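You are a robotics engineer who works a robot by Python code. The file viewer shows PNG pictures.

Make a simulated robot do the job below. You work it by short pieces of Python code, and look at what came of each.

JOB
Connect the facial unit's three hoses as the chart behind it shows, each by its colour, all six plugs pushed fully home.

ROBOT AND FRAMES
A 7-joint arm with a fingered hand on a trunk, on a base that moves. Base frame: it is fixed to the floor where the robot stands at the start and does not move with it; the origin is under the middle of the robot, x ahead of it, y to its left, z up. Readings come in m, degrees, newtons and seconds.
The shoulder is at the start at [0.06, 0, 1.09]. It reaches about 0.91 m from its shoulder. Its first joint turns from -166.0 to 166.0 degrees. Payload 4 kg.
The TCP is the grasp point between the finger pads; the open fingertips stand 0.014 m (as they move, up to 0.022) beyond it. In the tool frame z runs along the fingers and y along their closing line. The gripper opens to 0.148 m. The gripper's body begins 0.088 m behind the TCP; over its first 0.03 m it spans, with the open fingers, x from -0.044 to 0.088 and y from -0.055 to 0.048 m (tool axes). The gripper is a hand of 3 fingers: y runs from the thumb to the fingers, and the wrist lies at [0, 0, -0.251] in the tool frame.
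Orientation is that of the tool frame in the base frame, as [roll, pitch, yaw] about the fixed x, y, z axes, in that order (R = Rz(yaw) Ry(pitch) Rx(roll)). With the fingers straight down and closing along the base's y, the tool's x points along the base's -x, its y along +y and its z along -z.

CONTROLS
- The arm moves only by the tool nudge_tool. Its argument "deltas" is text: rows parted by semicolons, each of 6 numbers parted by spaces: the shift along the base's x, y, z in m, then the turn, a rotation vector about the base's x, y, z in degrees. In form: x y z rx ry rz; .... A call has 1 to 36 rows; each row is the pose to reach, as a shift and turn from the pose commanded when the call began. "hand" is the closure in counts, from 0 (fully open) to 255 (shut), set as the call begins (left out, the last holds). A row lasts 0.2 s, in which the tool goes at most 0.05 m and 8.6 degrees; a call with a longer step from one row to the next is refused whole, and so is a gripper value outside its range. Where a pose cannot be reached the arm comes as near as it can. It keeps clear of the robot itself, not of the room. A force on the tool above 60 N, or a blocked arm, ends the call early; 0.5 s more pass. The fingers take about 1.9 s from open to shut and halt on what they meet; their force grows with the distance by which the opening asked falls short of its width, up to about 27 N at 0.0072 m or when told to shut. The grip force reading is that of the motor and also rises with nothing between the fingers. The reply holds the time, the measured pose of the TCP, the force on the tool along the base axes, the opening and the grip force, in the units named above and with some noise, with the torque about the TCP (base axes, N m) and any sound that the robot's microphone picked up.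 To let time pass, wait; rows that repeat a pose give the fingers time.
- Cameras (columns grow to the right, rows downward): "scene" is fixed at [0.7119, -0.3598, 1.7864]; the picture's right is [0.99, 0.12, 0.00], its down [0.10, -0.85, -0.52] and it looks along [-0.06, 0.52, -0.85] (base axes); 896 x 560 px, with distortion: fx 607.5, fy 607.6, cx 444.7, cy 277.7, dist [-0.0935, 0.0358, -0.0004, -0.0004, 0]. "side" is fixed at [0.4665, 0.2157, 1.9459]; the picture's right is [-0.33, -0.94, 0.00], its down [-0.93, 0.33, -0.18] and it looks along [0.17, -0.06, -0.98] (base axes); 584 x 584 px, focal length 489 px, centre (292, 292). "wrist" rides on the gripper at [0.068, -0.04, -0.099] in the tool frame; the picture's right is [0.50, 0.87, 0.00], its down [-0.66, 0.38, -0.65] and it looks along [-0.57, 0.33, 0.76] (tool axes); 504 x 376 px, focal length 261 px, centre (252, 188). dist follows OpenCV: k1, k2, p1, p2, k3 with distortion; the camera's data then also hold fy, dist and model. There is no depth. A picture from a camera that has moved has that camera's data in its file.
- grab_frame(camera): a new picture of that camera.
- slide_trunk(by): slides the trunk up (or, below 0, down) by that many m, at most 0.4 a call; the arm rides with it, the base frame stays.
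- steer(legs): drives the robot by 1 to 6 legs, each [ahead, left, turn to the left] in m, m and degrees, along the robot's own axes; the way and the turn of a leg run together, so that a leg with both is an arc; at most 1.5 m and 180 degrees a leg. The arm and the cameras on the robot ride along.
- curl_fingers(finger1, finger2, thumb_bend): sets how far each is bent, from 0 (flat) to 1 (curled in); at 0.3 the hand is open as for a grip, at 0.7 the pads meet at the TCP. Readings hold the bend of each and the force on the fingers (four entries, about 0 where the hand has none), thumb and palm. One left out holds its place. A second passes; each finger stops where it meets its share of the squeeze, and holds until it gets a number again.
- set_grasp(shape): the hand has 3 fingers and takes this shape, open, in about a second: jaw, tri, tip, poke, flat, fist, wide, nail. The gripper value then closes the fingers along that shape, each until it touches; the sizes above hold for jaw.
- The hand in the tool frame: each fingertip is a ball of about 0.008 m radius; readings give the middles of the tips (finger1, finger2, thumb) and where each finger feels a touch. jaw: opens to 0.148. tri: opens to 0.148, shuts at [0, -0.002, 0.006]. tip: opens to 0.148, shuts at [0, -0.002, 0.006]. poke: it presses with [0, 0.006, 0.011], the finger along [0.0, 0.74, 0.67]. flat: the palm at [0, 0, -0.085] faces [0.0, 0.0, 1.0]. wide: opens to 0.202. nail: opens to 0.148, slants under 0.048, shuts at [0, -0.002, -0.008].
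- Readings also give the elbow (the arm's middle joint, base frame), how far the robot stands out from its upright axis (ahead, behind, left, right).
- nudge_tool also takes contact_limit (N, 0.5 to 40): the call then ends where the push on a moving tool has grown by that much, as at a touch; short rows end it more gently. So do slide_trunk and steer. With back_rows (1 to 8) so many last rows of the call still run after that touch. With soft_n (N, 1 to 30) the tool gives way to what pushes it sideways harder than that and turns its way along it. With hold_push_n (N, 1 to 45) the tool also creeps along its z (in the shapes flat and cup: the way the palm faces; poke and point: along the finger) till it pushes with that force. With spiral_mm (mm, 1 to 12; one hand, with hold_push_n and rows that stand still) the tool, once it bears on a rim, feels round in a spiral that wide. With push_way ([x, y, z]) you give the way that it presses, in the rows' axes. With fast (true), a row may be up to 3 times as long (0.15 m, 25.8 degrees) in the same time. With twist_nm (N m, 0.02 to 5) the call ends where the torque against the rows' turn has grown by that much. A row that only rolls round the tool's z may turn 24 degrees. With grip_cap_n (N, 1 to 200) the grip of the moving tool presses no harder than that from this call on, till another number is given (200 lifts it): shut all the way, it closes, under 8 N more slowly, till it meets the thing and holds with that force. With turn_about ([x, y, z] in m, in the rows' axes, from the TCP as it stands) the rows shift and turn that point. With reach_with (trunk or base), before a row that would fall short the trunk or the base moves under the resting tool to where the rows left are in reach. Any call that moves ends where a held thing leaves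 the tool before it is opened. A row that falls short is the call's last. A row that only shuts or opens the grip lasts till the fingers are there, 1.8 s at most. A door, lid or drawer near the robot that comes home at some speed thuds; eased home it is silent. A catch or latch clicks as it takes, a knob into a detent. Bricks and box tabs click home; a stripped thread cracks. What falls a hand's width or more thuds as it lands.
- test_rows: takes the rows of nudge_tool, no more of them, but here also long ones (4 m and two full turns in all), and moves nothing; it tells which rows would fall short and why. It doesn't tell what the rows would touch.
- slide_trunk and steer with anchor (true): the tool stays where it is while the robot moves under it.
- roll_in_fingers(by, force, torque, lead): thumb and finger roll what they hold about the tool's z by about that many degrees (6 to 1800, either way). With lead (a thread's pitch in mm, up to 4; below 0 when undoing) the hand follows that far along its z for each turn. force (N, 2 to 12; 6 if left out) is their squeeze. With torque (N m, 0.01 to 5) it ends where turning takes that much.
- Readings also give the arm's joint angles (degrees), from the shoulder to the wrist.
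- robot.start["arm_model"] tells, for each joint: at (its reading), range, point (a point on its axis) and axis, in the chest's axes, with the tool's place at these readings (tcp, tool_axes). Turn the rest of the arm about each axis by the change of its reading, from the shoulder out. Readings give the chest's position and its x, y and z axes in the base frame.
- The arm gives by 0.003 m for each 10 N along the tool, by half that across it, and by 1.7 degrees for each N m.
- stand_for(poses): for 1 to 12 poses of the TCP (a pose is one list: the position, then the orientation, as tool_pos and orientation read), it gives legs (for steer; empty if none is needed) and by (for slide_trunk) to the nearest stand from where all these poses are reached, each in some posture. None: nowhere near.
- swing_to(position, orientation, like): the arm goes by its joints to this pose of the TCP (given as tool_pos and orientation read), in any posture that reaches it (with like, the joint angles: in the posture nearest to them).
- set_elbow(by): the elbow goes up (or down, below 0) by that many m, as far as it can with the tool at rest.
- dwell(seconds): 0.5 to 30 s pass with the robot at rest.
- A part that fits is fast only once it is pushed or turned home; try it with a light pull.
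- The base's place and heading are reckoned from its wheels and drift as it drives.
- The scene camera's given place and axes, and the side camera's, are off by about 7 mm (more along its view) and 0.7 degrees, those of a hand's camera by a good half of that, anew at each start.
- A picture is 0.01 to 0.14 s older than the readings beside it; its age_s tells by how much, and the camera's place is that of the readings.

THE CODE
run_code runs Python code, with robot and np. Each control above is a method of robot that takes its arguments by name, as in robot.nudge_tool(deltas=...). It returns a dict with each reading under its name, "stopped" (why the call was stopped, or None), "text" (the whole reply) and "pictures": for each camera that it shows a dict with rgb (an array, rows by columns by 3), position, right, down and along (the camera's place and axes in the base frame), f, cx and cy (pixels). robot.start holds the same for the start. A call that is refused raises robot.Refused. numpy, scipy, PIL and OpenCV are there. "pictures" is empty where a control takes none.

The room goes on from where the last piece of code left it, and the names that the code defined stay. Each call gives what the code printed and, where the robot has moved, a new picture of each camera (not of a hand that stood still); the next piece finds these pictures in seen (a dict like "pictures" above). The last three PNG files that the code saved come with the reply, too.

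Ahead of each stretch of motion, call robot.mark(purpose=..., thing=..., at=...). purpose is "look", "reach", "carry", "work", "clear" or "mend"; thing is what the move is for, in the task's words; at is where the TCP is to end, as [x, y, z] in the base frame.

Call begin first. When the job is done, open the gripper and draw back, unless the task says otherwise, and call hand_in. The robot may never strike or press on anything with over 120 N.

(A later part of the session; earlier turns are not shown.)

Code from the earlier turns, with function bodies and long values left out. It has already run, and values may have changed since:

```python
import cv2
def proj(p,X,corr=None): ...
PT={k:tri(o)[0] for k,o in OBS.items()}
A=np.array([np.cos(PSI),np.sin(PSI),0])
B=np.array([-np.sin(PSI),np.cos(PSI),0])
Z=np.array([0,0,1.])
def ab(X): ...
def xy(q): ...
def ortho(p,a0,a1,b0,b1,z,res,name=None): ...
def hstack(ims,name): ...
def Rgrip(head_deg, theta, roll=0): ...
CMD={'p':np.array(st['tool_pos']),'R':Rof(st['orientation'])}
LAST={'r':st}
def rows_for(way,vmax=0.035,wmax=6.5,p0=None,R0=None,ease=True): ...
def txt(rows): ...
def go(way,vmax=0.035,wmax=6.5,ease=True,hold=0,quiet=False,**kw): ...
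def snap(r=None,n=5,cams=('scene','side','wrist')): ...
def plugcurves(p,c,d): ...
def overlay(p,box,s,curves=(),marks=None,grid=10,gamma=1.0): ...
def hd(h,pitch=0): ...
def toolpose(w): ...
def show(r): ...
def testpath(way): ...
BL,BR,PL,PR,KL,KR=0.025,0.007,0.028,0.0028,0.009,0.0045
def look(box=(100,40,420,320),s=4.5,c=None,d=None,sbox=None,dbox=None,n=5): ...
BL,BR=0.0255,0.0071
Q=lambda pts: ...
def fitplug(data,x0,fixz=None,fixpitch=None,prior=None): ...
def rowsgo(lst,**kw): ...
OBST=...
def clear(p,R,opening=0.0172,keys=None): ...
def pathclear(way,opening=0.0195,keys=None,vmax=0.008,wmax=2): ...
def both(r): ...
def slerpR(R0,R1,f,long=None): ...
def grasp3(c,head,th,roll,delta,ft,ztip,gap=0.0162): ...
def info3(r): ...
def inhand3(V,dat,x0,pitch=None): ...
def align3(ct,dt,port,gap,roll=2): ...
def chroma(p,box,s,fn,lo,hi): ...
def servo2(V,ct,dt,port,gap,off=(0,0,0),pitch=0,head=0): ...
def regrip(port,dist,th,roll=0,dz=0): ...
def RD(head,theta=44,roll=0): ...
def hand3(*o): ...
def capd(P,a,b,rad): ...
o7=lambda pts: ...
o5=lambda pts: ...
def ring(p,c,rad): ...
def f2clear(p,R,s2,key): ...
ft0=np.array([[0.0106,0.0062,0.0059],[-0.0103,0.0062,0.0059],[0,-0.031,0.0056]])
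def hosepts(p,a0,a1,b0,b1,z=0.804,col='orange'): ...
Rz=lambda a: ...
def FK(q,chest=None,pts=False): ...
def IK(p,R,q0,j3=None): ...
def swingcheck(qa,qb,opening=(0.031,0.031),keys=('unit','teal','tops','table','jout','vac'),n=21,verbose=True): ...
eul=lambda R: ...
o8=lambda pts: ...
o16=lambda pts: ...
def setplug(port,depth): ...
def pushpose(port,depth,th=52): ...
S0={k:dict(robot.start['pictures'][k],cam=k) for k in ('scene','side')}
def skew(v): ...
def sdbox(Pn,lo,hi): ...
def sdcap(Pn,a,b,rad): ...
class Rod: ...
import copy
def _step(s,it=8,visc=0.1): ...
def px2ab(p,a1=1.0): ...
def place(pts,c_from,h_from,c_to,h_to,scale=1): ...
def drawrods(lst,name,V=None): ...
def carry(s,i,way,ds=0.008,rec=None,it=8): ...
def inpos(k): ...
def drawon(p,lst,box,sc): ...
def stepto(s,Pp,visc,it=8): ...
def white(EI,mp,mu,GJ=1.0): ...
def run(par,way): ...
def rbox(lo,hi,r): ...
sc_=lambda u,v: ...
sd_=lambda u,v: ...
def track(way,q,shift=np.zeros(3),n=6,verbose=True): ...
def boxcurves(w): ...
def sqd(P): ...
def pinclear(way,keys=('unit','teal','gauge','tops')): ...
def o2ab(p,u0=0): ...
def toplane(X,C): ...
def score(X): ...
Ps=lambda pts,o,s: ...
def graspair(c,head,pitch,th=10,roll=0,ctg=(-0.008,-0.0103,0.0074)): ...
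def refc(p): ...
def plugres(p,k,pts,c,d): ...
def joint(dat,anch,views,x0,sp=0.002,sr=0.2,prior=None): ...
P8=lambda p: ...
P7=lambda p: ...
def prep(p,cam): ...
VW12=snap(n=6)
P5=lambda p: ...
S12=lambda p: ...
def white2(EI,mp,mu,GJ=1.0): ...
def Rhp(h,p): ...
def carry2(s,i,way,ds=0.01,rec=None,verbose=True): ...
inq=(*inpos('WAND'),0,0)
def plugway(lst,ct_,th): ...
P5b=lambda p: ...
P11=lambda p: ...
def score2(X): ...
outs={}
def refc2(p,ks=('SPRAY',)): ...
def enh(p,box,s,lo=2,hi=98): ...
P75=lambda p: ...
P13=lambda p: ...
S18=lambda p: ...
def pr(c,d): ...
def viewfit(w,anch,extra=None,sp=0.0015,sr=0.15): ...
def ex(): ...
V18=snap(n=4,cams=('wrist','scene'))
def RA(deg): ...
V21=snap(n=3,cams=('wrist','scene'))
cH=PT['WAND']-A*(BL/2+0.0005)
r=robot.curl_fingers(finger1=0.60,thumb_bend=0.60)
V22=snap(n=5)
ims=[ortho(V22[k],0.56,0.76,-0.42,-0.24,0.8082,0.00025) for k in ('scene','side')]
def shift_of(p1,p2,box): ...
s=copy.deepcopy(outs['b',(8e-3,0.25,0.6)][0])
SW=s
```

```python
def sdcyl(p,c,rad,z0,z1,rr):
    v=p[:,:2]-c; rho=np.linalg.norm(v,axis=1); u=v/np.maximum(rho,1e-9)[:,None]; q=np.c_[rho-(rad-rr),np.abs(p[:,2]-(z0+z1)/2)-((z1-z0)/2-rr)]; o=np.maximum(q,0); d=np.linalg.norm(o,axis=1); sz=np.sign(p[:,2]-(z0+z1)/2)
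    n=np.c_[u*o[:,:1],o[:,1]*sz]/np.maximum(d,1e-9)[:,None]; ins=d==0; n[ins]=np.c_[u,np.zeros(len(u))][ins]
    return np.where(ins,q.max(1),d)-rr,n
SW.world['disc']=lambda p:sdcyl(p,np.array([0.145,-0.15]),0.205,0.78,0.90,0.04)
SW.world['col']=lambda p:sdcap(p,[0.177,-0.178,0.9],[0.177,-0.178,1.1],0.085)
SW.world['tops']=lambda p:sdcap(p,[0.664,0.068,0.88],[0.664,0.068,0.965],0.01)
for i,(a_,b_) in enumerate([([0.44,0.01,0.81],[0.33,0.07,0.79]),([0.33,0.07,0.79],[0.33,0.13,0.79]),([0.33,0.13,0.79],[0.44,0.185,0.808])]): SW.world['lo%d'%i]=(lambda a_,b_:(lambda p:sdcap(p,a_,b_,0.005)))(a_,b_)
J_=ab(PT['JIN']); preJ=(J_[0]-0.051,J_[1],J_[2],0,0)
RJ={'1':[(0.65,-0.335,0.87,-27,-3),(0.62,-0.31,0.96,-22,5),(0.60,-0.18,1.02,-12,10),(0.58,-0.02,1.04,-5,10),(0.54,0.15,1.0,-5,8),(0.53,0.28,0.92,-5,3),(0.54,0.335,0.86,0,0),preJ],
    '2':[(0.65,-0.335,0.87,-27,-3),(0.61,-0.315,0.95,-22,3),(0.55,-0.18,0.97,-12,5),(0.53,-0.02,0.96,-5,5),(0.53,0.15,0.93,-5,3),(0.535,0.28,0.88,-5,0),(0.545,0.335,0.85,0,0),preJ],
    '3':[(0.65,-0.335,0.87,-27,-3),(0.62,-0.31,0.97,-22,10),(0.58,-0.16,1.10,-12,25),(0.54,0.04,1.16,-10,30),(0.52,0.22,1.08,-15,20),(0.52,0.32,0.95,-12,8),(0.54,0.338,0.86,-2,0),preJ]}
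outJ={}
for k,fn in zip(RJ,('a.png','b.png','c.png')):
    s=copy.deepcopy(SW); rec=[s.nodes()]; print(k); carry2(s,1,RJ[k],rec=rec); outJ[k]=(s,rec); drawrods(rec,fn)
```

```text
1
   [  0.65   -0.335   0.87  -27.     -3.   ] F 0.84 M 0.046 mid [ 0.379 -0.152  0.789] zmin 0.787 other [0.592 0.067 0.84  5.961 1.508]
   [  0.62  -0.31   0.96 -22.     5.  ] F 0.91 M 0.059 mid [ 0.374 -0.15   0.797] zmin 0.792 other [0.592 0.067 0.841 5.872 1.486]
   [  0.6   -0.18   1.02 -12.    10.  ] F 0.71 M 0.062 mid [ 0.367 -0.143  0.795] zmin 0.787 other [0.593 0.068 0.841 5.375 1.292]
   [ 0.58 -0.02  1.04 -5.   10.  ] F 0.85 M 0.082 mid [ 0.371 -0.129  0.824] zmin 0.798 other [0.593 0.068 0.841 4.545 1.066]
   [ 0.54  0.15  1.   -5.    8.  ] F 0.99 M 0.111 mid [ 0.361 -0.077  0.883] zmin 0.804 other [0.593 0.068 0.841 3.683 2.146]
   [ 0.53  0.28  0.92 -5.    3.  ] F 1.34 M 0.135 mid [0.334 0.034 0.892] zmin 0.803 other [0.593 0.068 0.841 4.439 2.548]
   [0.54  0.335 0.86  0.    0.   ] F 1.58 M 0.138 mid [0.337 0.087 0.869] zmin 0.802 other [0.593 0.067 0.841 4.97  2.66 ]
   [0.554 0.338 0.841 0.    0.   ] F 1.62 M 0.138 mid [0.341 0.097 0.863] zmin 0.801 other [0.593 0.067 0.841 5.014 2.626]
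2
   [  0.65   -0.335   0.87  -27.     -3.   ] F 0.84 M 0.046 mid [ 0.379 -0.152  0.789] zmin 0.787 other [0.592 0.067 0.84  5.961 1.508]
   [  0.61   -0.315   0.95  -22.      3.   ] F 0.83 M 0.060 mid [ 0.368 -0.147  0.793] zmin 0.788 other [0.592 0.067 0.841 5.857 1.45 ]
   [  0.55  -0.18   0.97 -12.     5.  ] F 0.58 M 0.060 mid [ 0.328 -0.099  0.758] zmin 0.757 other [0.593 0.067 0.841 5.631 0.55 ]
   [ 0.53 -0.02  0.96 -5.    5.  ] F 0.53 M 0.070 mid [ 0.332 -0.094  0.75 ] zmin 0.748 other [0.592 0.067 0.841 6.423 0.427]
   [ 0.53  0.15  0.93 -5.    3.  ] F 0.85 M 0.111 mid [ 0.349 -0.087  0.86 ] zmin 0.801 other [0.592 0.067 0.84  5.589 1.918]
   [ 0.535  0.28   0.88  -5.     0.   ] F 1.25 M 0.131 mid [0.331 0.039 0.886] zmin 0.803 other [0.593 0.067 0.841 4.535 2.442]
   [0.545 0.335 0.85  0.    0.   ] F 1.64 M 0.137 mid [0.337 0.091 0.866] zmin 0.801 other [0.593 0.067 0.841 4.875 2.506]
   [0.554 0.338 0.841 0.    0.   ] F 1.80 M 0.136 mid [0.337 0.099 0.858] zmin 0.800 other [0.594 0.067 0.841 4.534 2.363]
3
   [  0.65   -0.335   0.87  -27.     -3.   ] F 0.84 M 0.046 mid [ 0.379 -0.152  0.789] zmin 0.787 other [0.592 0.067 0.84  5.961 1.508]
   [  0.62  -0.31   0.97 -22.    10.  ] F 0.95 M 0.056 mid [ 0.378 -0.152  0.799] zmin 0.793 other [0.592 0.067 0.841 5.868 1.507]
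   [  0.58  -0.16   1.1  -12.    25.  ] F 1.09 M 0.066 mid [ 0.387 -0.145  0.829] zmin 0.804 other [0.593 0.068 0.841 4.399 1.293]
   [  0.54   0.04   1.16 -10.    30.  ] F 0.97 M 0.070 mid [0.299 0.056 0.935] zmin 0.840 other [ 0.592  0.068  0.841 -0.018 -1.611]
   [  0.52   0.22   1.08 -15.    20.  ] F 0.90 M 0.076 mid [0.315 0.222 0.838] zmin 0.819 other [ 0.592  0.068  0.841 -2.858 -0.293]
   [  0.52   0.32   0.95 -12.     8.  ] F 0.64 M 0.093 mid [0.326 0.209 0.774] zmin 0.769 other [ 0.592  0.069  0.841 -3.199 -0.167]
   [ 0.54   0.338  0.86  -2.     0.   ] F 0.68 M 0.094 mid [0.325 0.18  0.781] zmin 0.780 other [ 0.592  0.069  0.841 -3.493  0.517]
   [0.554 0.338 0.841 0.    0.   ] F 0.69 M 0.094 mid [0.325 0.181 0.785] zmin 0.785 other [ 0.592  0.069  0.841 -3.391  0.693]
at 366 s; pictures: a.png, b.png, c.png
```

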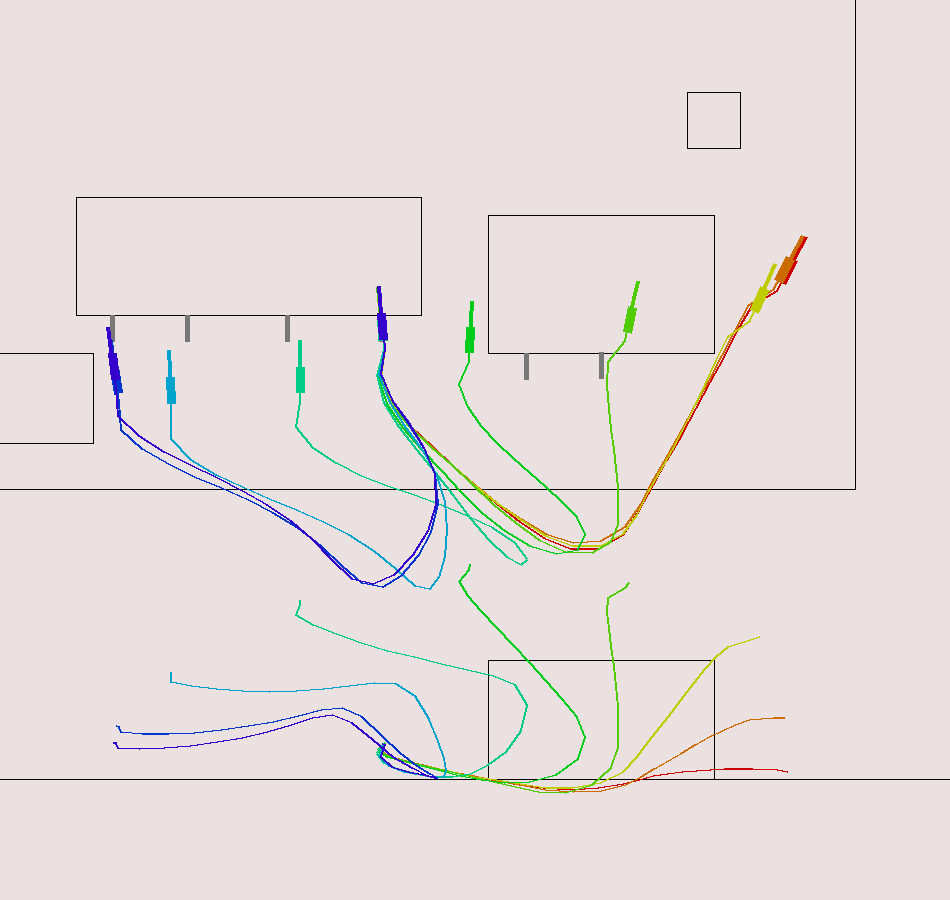

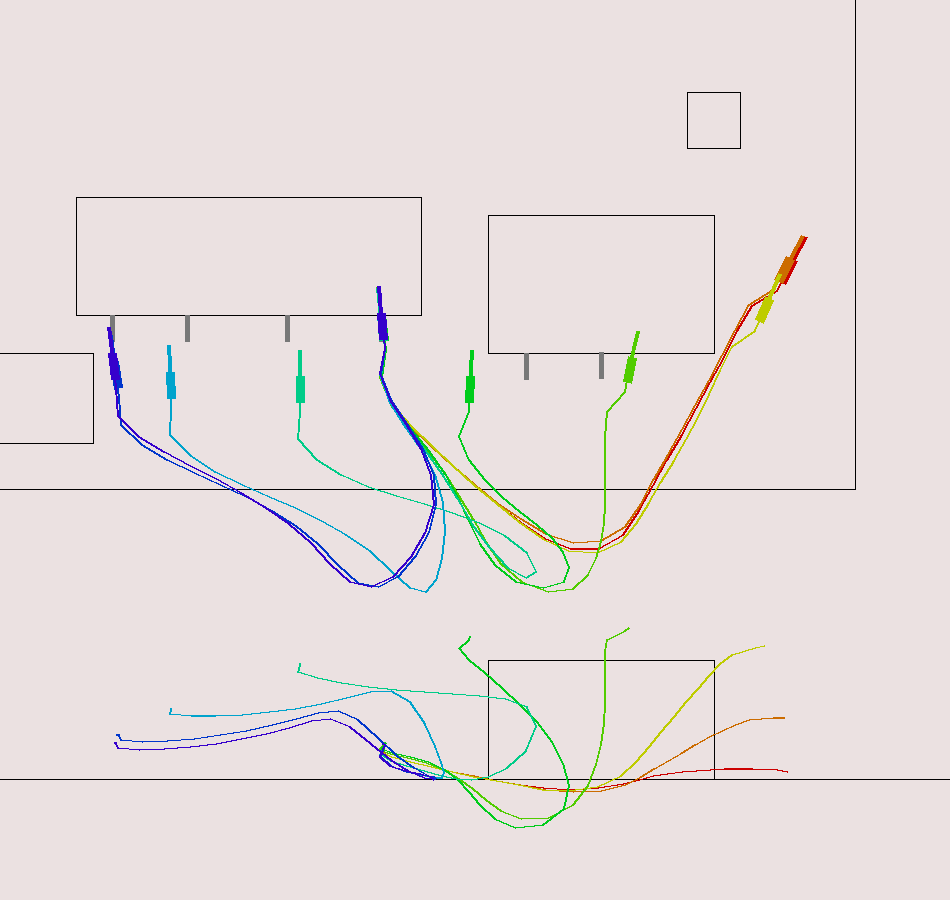

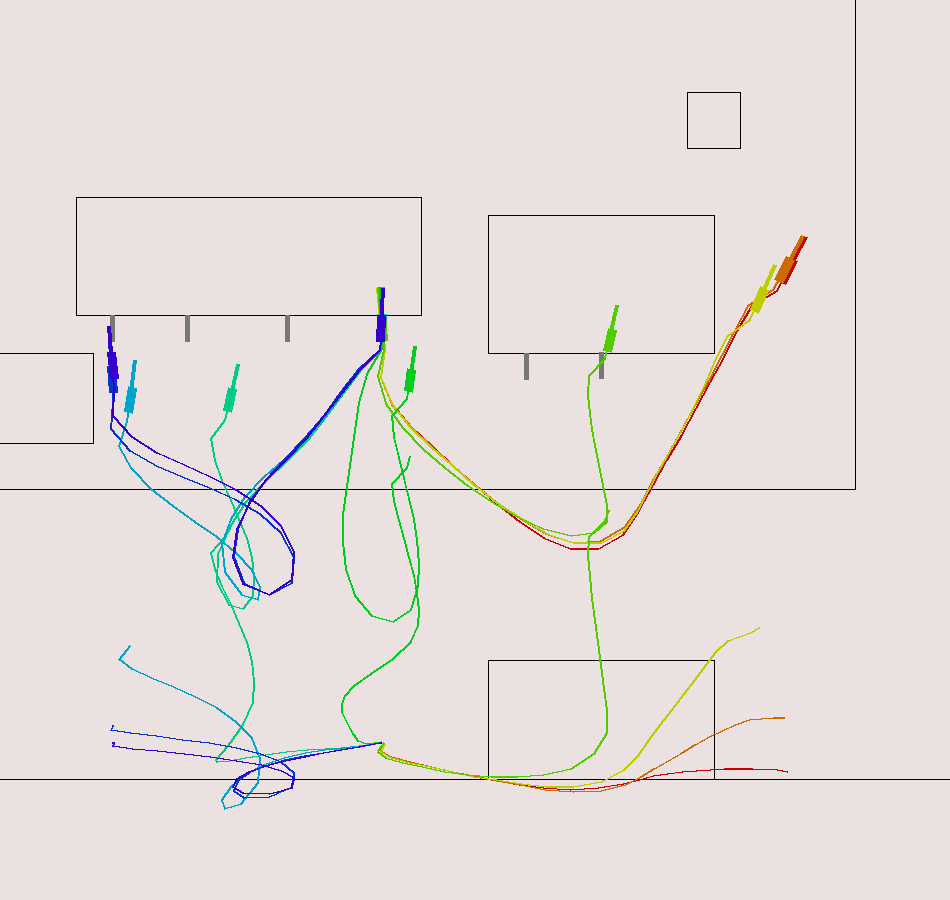

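```python
def o3(p,cam,u0=0): p=np.array(p,float); return proj(V22[cam],xy(np.c_[0.76-p[:,1]*0.00025,-0.24-(p[:,0]-u0)*0.00025,np.full(len(p),0.8082)]))
datF=[(V22['scene'],'t',o3([(466,296)],'scene')),(V22['scene'],'c',o3([(389,447)],'scene')),(V22['scene'],'e',o3([(347,527)],'scene')),
      (V22['side'],'t',o3([(1180,297)],'side',720)),(V22['side'],'c',o3([(1120,443)],'side',720))]
c2,h2_,p2=fitplug(datF,[0.648,-0.338,0.81,-27,-5])
c2=xy([*ab(c2)[:2],0.810]); p2=-8
gp,gR=graspair(c2,h2_,p2,8.5,0,(-0.008,-0.0103,0.0065)); print(ab(gp),ab(gp+ft0@gR.T))
OBST['w2hose']=lambda P:np.minimum(capd(P,[0.628,-0.327,0.812],[0.608,-0.30,0.812],0.003),capd(P,[0.608,-0.30,0.812],[0.566,-0.268,0.808],0.003))
print(clear(gp,gR,(0.012,0.012,0.031),('unit','table','w2hose','square')))
p0=CMD['p'].copy(); R0=CMD['R'].copy(); Rup=Rgrip(-10,6,0)
wayA=[(p0+xy([-0.014,0,0.026]),R0),(p0+xy([-0.035,-0.008,0.075]),RA(-8)@slerpR(R0,Rup,0.35)),(xy([0.535,-0.02,0.975]),RA(-5)@slerpR(R0,Rup,0.75))]
wayB=[(xy([0.585,-0.19,0.995]),slerpR(Rup,gR,0.4)),(xy([0.635,-0.322,0.96]),gR),(gp+Z*0.025,gR)]
ctn=np.array([-0.008,-0.0065,0.0065])
wayC=plugway(RJ['3'],ctn,8.5); pj,Rj=pushpose('JIN',0.012)
print(testpath(wayA+wayB+[(gp,gR)])); print(testpath(wayA+wayB+[(gp,gR)]+wayC+[(pj,Rj),(pj+A*0.022,Rj)]))
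setplug('WAND',0.028); print(pathclear(wayA+wayB,(0.031,0.031,0.031),('unit','teal','tops','gauge','table','plug')))
track(wayA+wayB+[(gp,gR)]+wayC+[(pj,Rj)],np.array(LAST['r']['joint angles'],float));
```

```text
plug [  0.6484  -0.3382   0.8122 -25.6326  -5.3575] sd [0.0004 0.0006 0.0022 1.1465 4.0357] res [-0.7 -0.4  0.3 -0.   0.7  0.3  0.4  0.  -0.   0.2]
[ 0.6456 -0.3254  0.8164] [[ 0.6388 -0.3153  0.8104]
 [ 0.6576 -0.3243  0.8106]
 [ 0.6322 -0.3534  0.8108]]
{'unit': 10.3, 'table': 1.3, 'square': 86.5, 'w2hose': 4.6}
would fall short: row 2, 3, 4, 5, 6, 7 (row 2: the arm would meet the robot's body; short by 0.033 m and 13.0 degrees; another posture of the arm reaches the last pose; with reach_with the robot looks for a place from which the rows are in reach)
would fall short: row 2, 3, 4, 5, 6, 7, 8, 9, 10, 11, 14, 15 (row 2: the arm would meet the robot's body; short by 0.033 m and 13.0 degrees; another posture of the arm reaches the last pose; with reach_with the robot looks for a place from which the rows are in reach)
{'unit': 3.0, 'teal': 4.5, 'gauge': 43.9, 'tops': 29.5, 'plug': 15.4, 'table': 26.2}
[0.559 0.065 0.873] [ 65.4 -50.3 132.  136.2  36.2 -21.5 -27.9] err 0 reach 0.321
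[0.538 0.057 0.922] [ 57.6 -39.9 115.4 131.5  24.9   9.7 -41.1] err 0 reach 0.349
[ 0.535 -0.02   0.975] [ 68.5 -19.7 110.1 127.9  13.2  31.8 -59.1] err 0 reach 0.422
[ 0.585 -0.19   0.995] [113.7 -22.6 120.6 114.   24.1  52.6 -96.3] err 0 reach 0.56
[ 0.635 -0.322  0.96 ] [ 142.9  -39.2  128.    97.    34.8   60.8 -108.1] err 0 reach 0.662
[ 0.646 -0.325  0.841] [ 149.4  -51.2  137.2   97.8   44.6   48.9 -114.1] err 0 reach 0.662
[ 0.646 -0.325  0.816] [ 150.6  -53.7  139.2   97.7   46.6   46.4 -115.4] err 0 reach 0.662
[ 0.645 -0.325  0.876] [ 145.7  -45.2  134.3  103.    44.4   45.  -113.6] err 0 reach 0.64
[ 0.613 -0.3    0.974] [ 127.2  -23.3  122.1  120.2   35.2   32.4 -112.9] err 0 reach 0.558
[ 0.571 -0.152  1.101] [  46.4  -30.9   57.5  130.5   35.6   36.8 -103.9] err 0 reach 0.45
[0.531 0.048 1.16 ] [ 37.7 -53.   63.8 114.6  38.8  56.1 -78.5] err 0 reach 0.427
[0.512 0.229 1.082] [ 52.8 -63.5  84.3  85.4  46.8  74.1 -52.6] err 0 reach 0.487
[0.512 0.328 0.954] [ 67.5 -72.2 100.2  65.1  58.   76.7 -44.9] err 0 reach 0.538
[0.531 0.345 0.865] [ 77.3 -77.9 109.4  57.   64.2  73.9 -55.1] err 0 reach 0.569
[0.545 0.344 0.846] [ 79.8 -79.8 110.6  54.6  64.8  72.5 -57.1] err 0 reach 0.578
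[0.559 0.338 0.848] [ 56.7 -84.  113.3  78.6  28.1  31.    6.3] err 0 reach 0.476
at 366 s; pictures: scene, wrist, side
```

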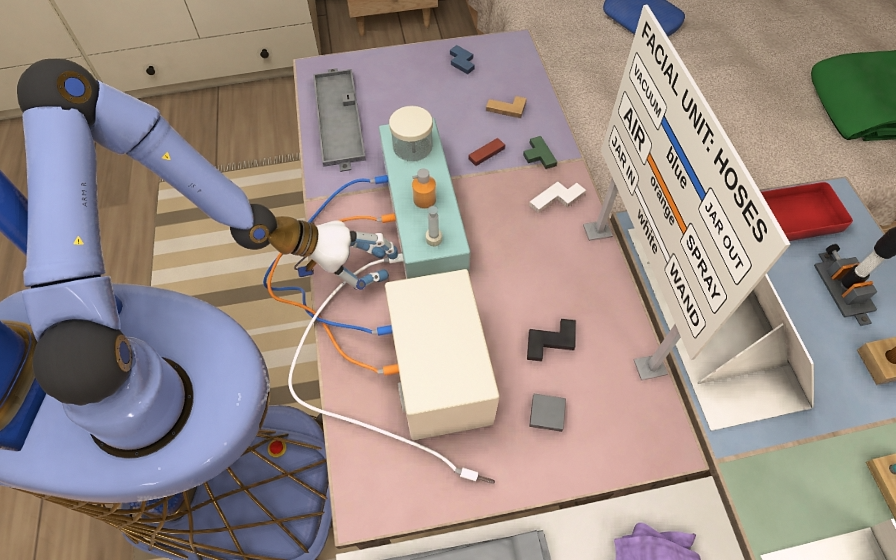

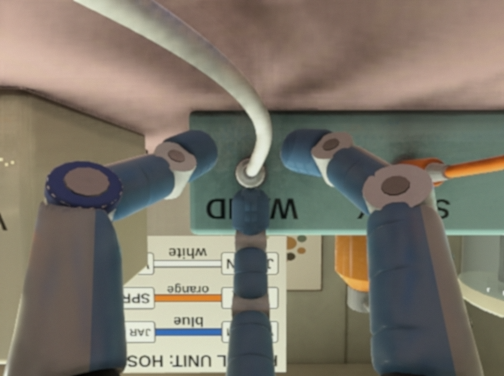

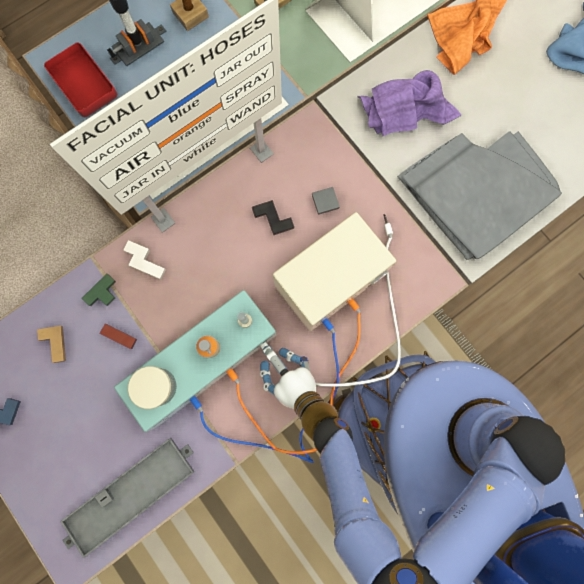

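```python
qn=np.array(LAST['r']['joint angles'],float)
for nm,wy in {'up':[(p0+xy([-0.010,0,0.026]),R0),(xy([0.565,0.068,0.96]),R0)],
              'up+turn':[(p0+xy([-0.010,0,0.026]),R0),(xy([0.565,0.068,0.92]),slerpR(R0,Rup,0.2)),(xy([0.565,0.068,1.0]),slerpR(R0,Rup,0.6))],
              'up+turn2':[(p0+xy([-0.010,0,0.026]),R0),(xy([0.555,0.075,0.92]),slerpR(R0,Rup,0.4)),(xy([0.55,0.06,1.02]),slerpR(R0,Rup,0.9))],
              'up+turn3':[(p0+xy([-0.010,0,0.026]),R0),(xy([0.555,0.075,0.92]),RA(6)@slerpR(R0,Rup,0.4)),(xy([0.55,0.06,1.02]),slerpR(R0,Rup,0.9))]}.items():
    rows=rows_for(wy,0.022,6); print(nm,len(rows),robot.test_rows(deltas=txt(rows))['text'].split('\n')[0][:170]); print('   ',pathclear(wy,(0.0265,0.017,0.0268),('teal','tops','plug','unit')))
    qa=track(wy,qn,verbose=False)[-1]; print('   ',qa)
    for j3_ in (0,30,60):
        qb,e=IK(xy([0.62,-0.29,1.03]),gR,np.array([j3_,20,j3_,110,0,50,-100.]),j3_); print('   ->',qb,e,swingcheck(qa,qb,keys=('unit','teal','tops','table'),verbose=False))
```

```text
up 8 would fall short: row 6 (row 6: the arm would meet the robot's body; short by 0.006 m and 0.0 degrees; another posture of the arm reaches the last pose; with reach_with t
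    {'unit': 59.0, 'teal': 12.6, 'tops': 38.0, 'plug': 7.9}
    [ 52.  -42.6 112.1 136.3  35.8  -7.8 -36.2]
   -> [ -3.7  20.2  -0.   97.1  -0.1  62.3 -78.2] 0.0 {'unit': 61.9, 'teal': 71.6, 'tops': 33.2, 'table': 134.8}
   -> [ 19.7  22.5  30.   97.1 -12.5  63.3 -68. ] 0.0 {'unit': 61.9, 'teal': 71.6, 'tops': 31.3, 'table': 134.8}
   -> [ 39.9  31.8  60.   97.1 -29.6  68.1 -54.3] 0.0 {'unit': 61.9, 'teal': 71.6, 'tops': 30.9, 'table': 134.8}
up+turn 10 would fall short: row 6, 8, 9, 10 (row 6: the arm would meet the robot's body; short by 0.008 m and 2.0 degrees; another posture of the arm reaches the last pose; with re
    {'unit': 59.1, 'teal': 12.9, 'tops': 35.1, 'plug': 8.0}
    [ 68.1 -23.4 116.1 119.   15.9  29.9 -48.6]
   -> [ -3.7  20.2  -0.   97.1  -0.1  62.3 -78.2] 0.0 {'unit': 82.4, 'teal': 112.9, 'tops': 33.2, 'table': 177.3}
   -> [ 19.7  22.5  30.   97.1 -12.5  63.3 -68. ] 0.0 {'unit': 82.6, 'teal': 112.9, 'tops': 33.2, 'table': 177.3}
   -> [ 39.9  31.8  60.   97.1 -29.6  68.1 -54.3] 0.0 {'unit': 82.5, 'teal': 112.9, 'tops': 33.2, 'table': 177.3}
up+turn2 12 every row is in reach
    {'unit': 58.9, 'teal': 12.3, 'tops': 37.6, 'plug': 8.8}
    [ 81.2 -21.  125.8 109.1  15.   50.  -56.7]
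   -> [ -3.7  20.2  -0.   97.1  -0.1  62.3 -78.2] 0.0 {'unit': 82.4, 'teal': 135.4, 'tops': 52.4, 'table': 200.6}
   -> [ 19.7  22.5  30.   97.1 -12.5  63.3 -68. ] 0.0 {'unit': 82.6, 'teal': 135.4, 'tops': 52.4, 'table': 200.6}
   -> [ 39.9  31.8  60.   97.1 -29.6  68.1 -54.3] 0.0 {'unit': 82.5, 'teal': 135.4, 'tops': 52.4, 'table': 200.6}
up+turn3 12 every row is in reach
    {'unit': 58.9, 'teal': 12.4, 'tops': 37.6, 'plug': 8.9}
    [ 86.5 -18.8 132.9 109.1  10.6  49.4 -53. ]
   -> [ -3.7  20.2  -0.   97.1  -0.1  62.3 -78.2] 0.0 {'unit': 82.4, 'teal': 135.4, 'tops': 52.5, 'table': 200.6}
   -> [ 19.7  22.5  30.   97.1 -12.5  63.3 -68. ] 0.0 {'unit': 82.6, 'teal': 135.4, 'tops': 52.5, 'table': 200.6}
   -> [ 39.9  31.8  60.   97.1 -29.6  68.1 -54.3] 0.0 {'unit': 82.5, 'teal': 135.4, 'tops': 52.5, 'table': 200.6}
at 366 s; pictures: scene, wrist, side
```

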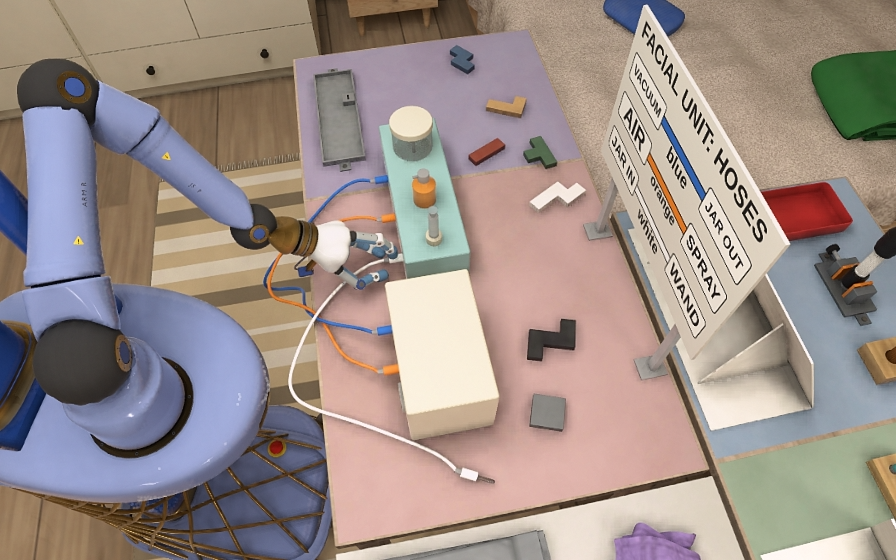

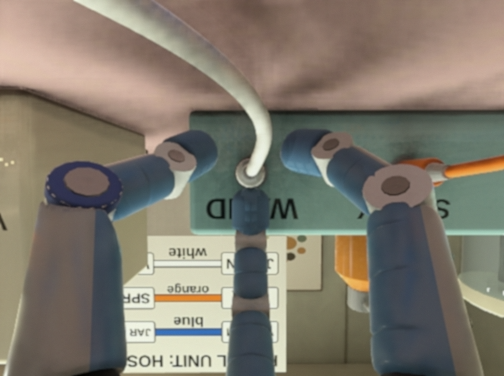

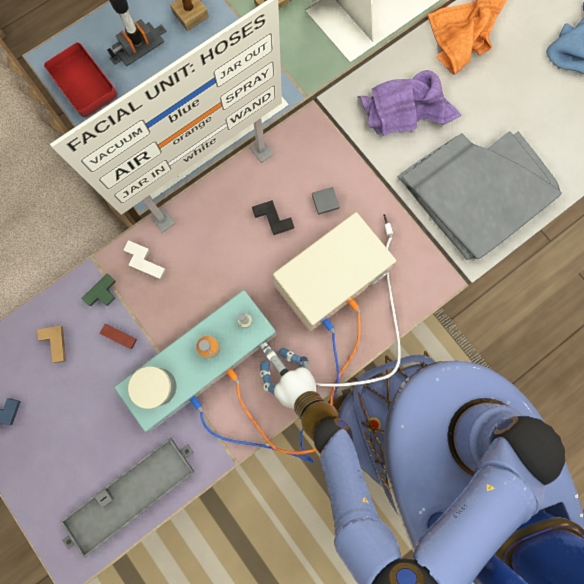

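```python
wy=[(p0+xy([-0.010,0,0.026]),R0),(xy([0.555,0.075,0.92]),slerpR(R0,Rup,0.4)),(xy([0.55,0.06,1.02]),slerpR(R0,Rup,0.9))]
robot.mark(purpose='clear',thing='white hose plug in WAND',at=[float(x) for x in wy[-1][0]])
r=go(wy,vmax=0.022,wmax=6)
if not r['stopped']:
    qa=np.array(r['joint angles'],float); ps_=xy([0.63,-0.31,1.01])
    qb,e=IK(ps_,gR,np.array([0,20,0,100,0,60,-80.]),-5); print(qb,e); cl=swingcheck(qa,qb,keys=('unit','teal','tops','table')); print(cl)
```

```text
t: 369.0 | tool_pos: [0.5051, 0.2255, 1.0194] | orientation: [177.6, 10.3, -174.6] | contact_force: [-0.1, -0.9, 0.2] | torque: [-0.04, 0.0, -0.02] | finger_gap: 0.0306 | gripper_force: 0.1 | bend: [0.6, 0.65, 0.6] | finger forces: [0.1, 0.0, 0.0, 0.0, 0.0, 0.0] | fingertips: [[0.0234, 0.0136, 0.0059], [-0.0154, 0.0095, 0.0058], [0.0001, -0.0263, 0.0062]] | joint angles: [75.2, -24.8, 117.5, 109.9, 22.1, 50.3, -62.1]
TCP ab [0.5496 0.0622 1.0194] F ab [-0.3675 -0.8276  0.2   ]
[ -5.5  23.8  -5.   95.4   2.2  60.4 -82.1] 0.0
0.0 [0.548 0.062 1.015] z [ 0.18  0.   -0.98] x [-0.96  0.21 -0.18]
0.2 [0.587 0.015 1.121] z [ 0.34  0.1  -0.94] x [-0.92  0.25 -0.3 ]
0.4 [ 0.615 -0.062  1.17 ] z [ 0.38  0.17 -0.91] x [-0.89  0.32 -0.32]
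0.6 [ 0.638 -0.15   1.151] z [ 0.34  0.19 -0.92] x [-0.89  0.38 -0.24]
0.8 [ 0.646 -0.233  1.083] z [ 0.2   0.14 -0.97] x [-0.9   0.42 -0.13]
1.0 [ 0.63 -0.31  1.01] z [ 0.01 -0.   -1.  ] x [-0.9   0.43 -0.01]
{'unit': 66.0, 'teal': 131.2, 'tops': 51.6, 'table': 195.0}
at 369 s; pictures: scene, wrist, side
```

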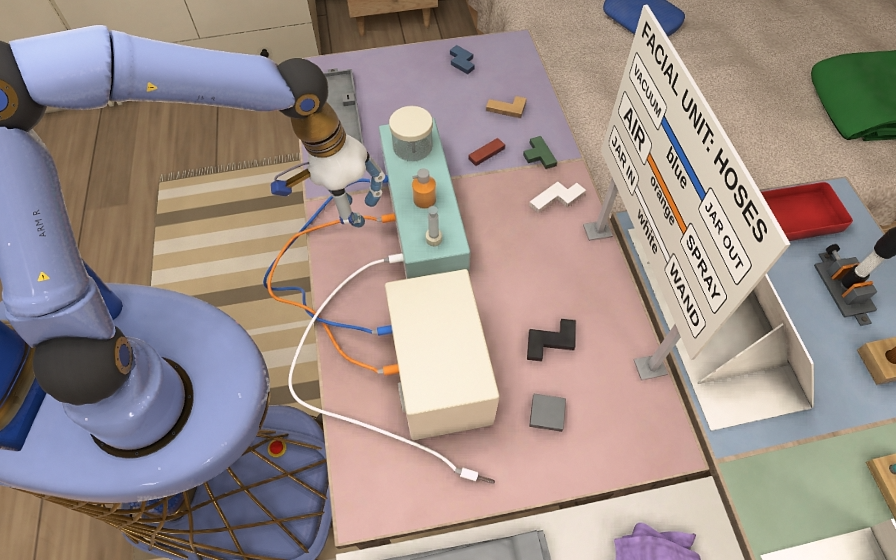

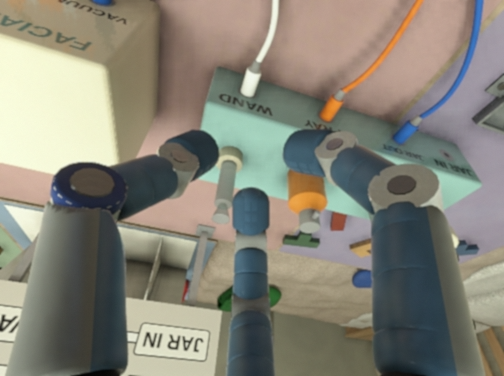

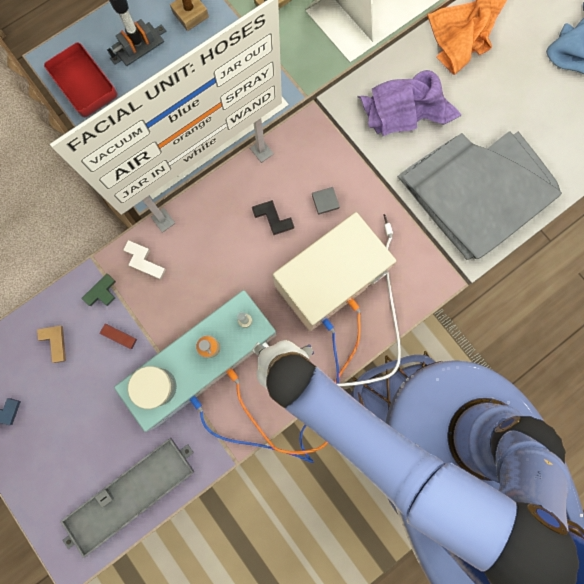

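```python
robot.mark(purpose='reach',thing='white hose, second plug',at=[float(x) for x in gp])
ps_=xy([0.64,-0.335,1.0]); qb,e=IK(ps_,gR,np.array([0,20,0,100,0,60,-80.]),-5); cl=swingcheck(qa,qb,keys=('unit','teal','tops','table'),verbose=False); print(qb,cl)
r=robot.swing_to(position=[float(x) for x in ps_],orientation=eul(gR),like=[float(x) for x in qb]); LAST['r']=r; show(r)
CMD['p']=ps_.copy(); CMD['R']=gR.copy()
if not r['stopped'] and np.linalg.norm(np.array(r['tool_pos'])-ps_)<0.005:
    way=[(gp+Z*0.03-B*0.009,gR)]; cl=pathclear(way,(0.031,0.031,0.031),('unit','table','w2hose')); print(cl,testpath(way))
    if min(cl.values())>6:
        r=go(way,vmax=0.022,hand=176)
        if not r['stopped']:
            r=robot.curl_fingers(finger1=0.688,finger2=0.688); LAST['r']=r; show(r)
            V23_=look(box=(130,60,370,260),s=6,c=c2,d=hd(h2_,p2))
```

```text
[ -2.9  27.2  -5.   92.    2.6  60.5 -84.8] {'unit': 67.4, 'teal': 131.2, 'tops': 51.6, 'table': 184.6}
t: 372.1 | tool_pos: [0.712, -0.1268, 0.9986] | orientation: [179.8, 0.1, 172.0] | contact_force: [-0.7, -0.7, 0.9] | torque: [-0.01, -0.01, 0.0] | finger_gap: 0.0306 | gripper_force: 0.0 | bend: [0.6, 0.65, 0.6] | finger forces: [0.0, 0.1, 0.0, 0.0, 0.0, 0.0] | fingertips: [[0.0234, 0.0136, 0.0059], [-0.0154, 0.0095, 0.0058], [0.0001, -0.0263, 0.0062]] | joint angles: [-0.8, 27.5, -2.4, 92.4, 1.4, 59.9, -84.1]
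TCP ab [ 0.6403 -0.3362  0.9986] F ab [-0.8789 -0.4556  0.9   ]
{'unit': 12.3, 'table': 31.2, 'w2hose': 19.2} every row is in reach
t: 374.3 | tool_pos: [0.7148, -0.1252, 0.8458] | orientation: [179.9, 0.2, 172.0] | contact_force: [0.4, -0.9, 0.3] | torque: [-0.01, -0.01, 0.01] | finger_gap: 0.0448 | gripper_force: 0.0 | bend: [0.58, 0.57, 0.58] | finger forces: [0.0, 0.1, 0.0, 0.0, 0.0, 0.0] | fingertips: [[0.0269, 0.0148, 0.0052], [-0.0262, 0.0168, 0.0061], [0.0009, -0.0304, 0.0062]] | joint angles: [-1.2, 42.6, -2.7, 97.3, 3.0, 39.9, -85.1]
TCP ab [ 0.6435 -0.3355  0.8458] F ab [ 0.1091 -0.9788  0.3   ]
t: 375.2 | tool_pos: [0.715, -0.1254, 0.8457] | orientation: [179.9, 0.2, 172.0] | contact_force: [-0.2, 0.1, -0.3] | mean force: [0.09, 0.27, 0.02] | torque: [0.0, -0.02, 0.0] | finger_gap: 0.0232 | gripper_force: 0.1 | bend: [0.68, 0.68, 0.58] | finger forces: [0.0, 0.0, 0.0, 0.1, 0.0, 0.0] | fingertips: [[0.0103, 0.0055, 0.0059], [-0.0103, 0.0055, 0.0061], [0.0009, -0.0304, 0.0062]] | joint angles: [-1.2, 42.6, -2.7, 97.3, 3.0, 39.8, -85.1]
TCP ab [ 0.6436 -0.3357  0.8457] F ab [0.1674 0.2301 0.02  ]
TCP(cam) [ 0.6447 -0.3364  0.8471]
tips [[0.6379, -0.327, 0.8412], [0.6564, -0.3359, 0.8411], [0.6308, -0.3634, 0.8409]]
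at 375 s; pictures: scene, wrist, side, a.png, b.png
```

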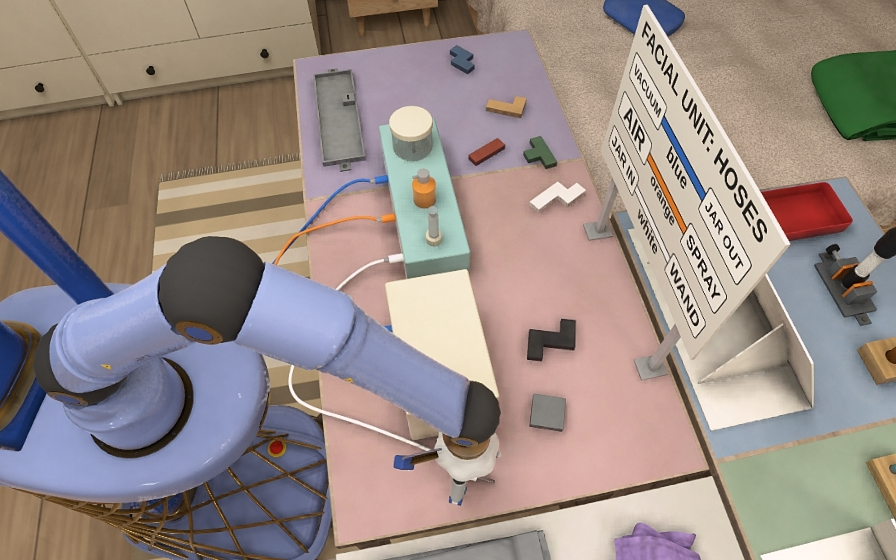

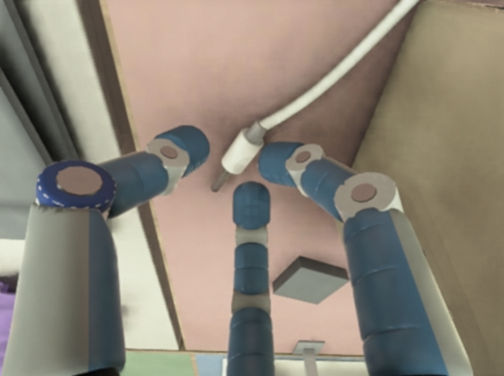

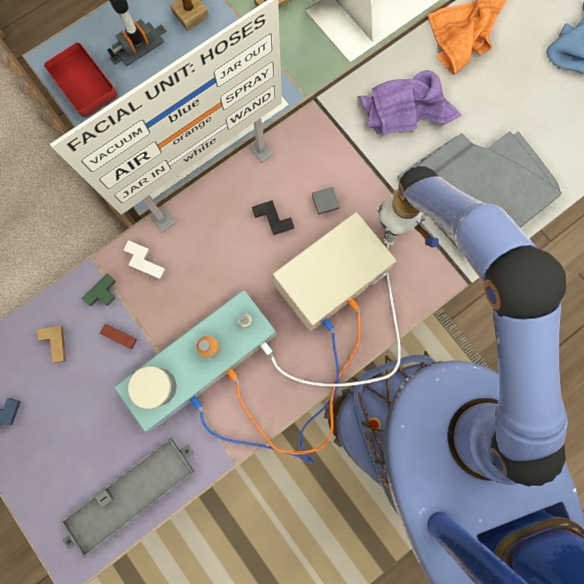

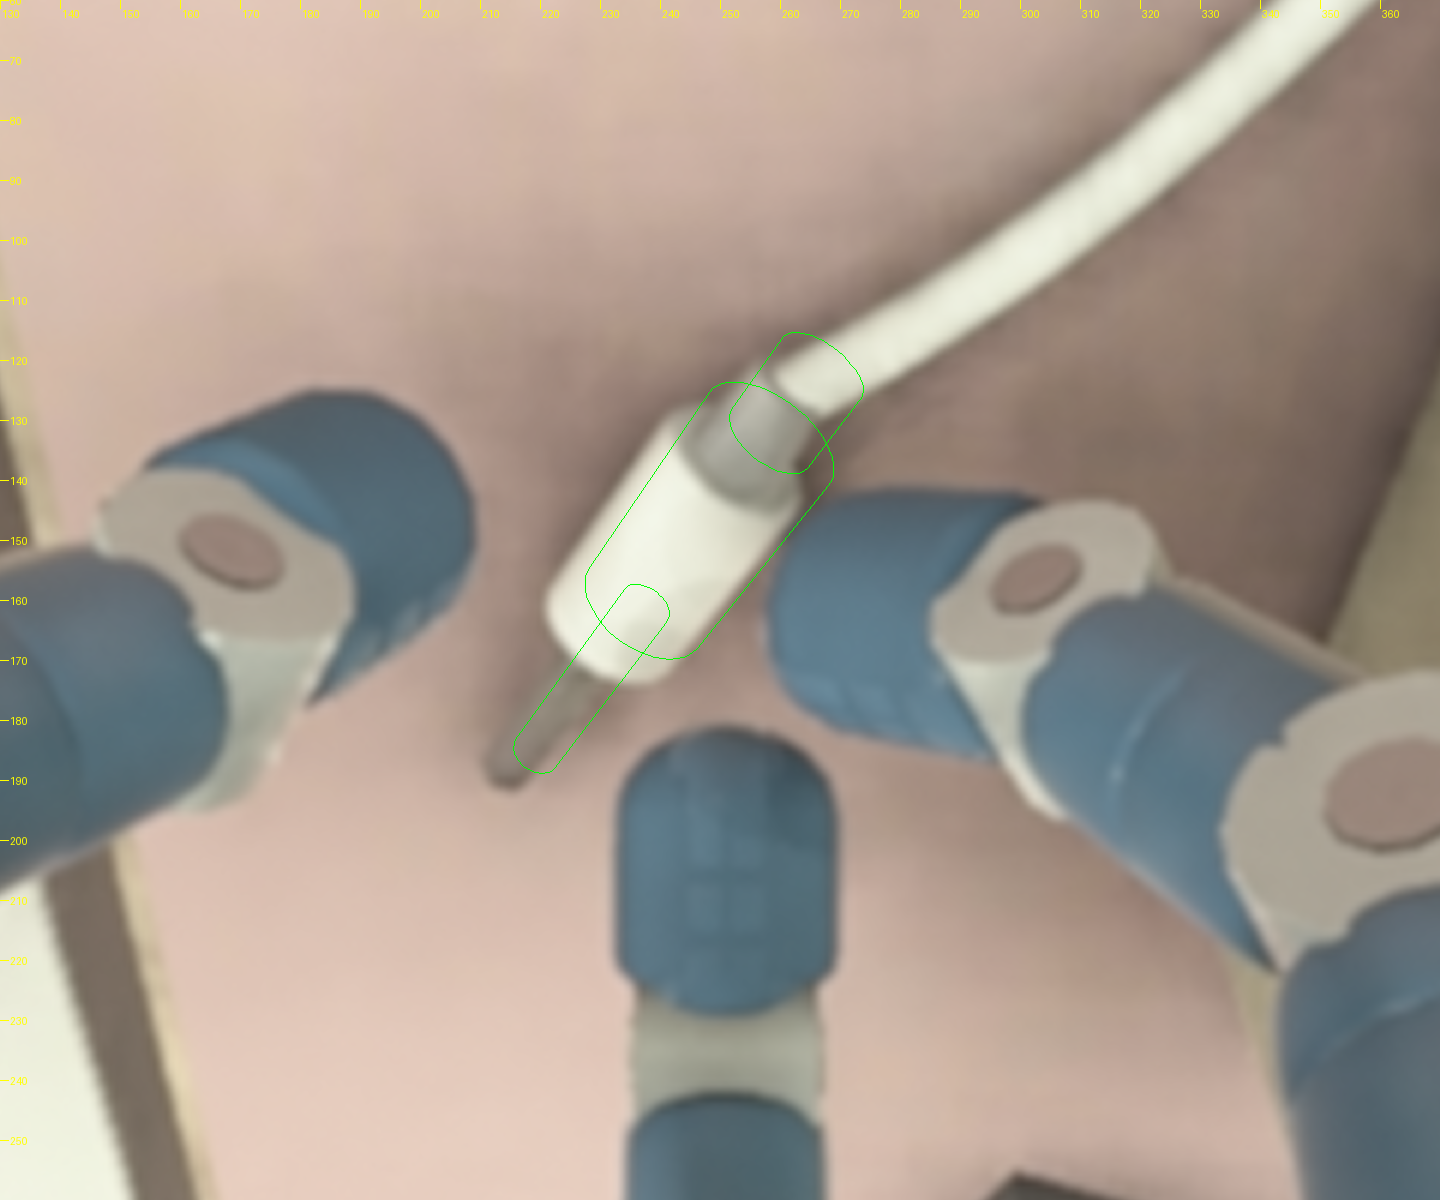

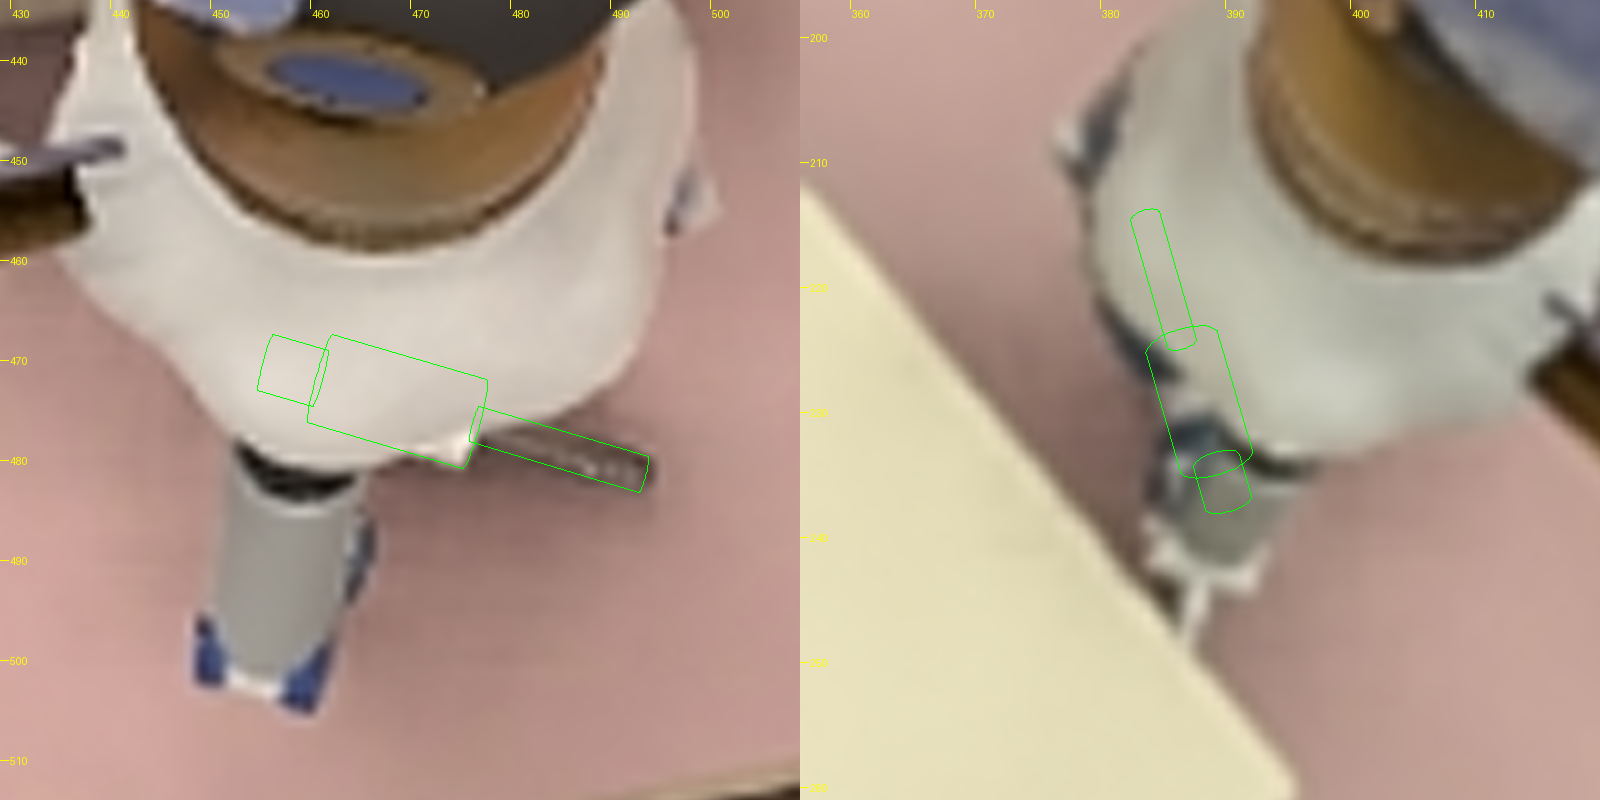

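```python
w23=V23_['wrist']
dat=datF+[(w23,'b',Q([(668,418),(620,487),(575,548),(546,605),(560,647),(610,681),(650,682),(675,662),(730,597),(790,520)])),(w23,'p',Q([(548,672),(505,728),(590,692),(545,752),(512,791),(487,775)]))]
def ontable(c,d): return np.array([(min(c[2]+d[2]*BL/2-BR*np.sqrt(1-d[2]**2),c[2]-d[2]*BL/2-BR*np.sqrt(1-d[2]**2),c[2]+d[2]*(BL/2+PL-PR)-PR)-0.8011)/0.0004])
c2,h2_,p2=joint(dat,[],[w23],[0.648,-0.338,0.81,-26,-6],prior=ontable)
T_,R_=toolpose(w23); print('in tool',R_.T@(c2-T_),R_.T@hd(h2_,p2),ab(T_))
overlay(w23,(180,100,300,210),11,plugcurves(w23,c2,hd(h2_,p2)),gamma=0.9).save('a.png')
```

```text
plug [  0.6487  -0.3384   0.8114 -25.2034 -10.8275] sd [0.0003 0.0003 0.0006 0.4105 0.7891] rms 1.05
view [ 0.3137  3.2079 -3.6009] [0.057  0.062  0.0656]
in tool [-0.0056 -0.0034  0.0321] [-0.9815  0.005   0.1916] [ 0.645  -0.3329  0.8435]
at 375 s; pictures: a.png
```

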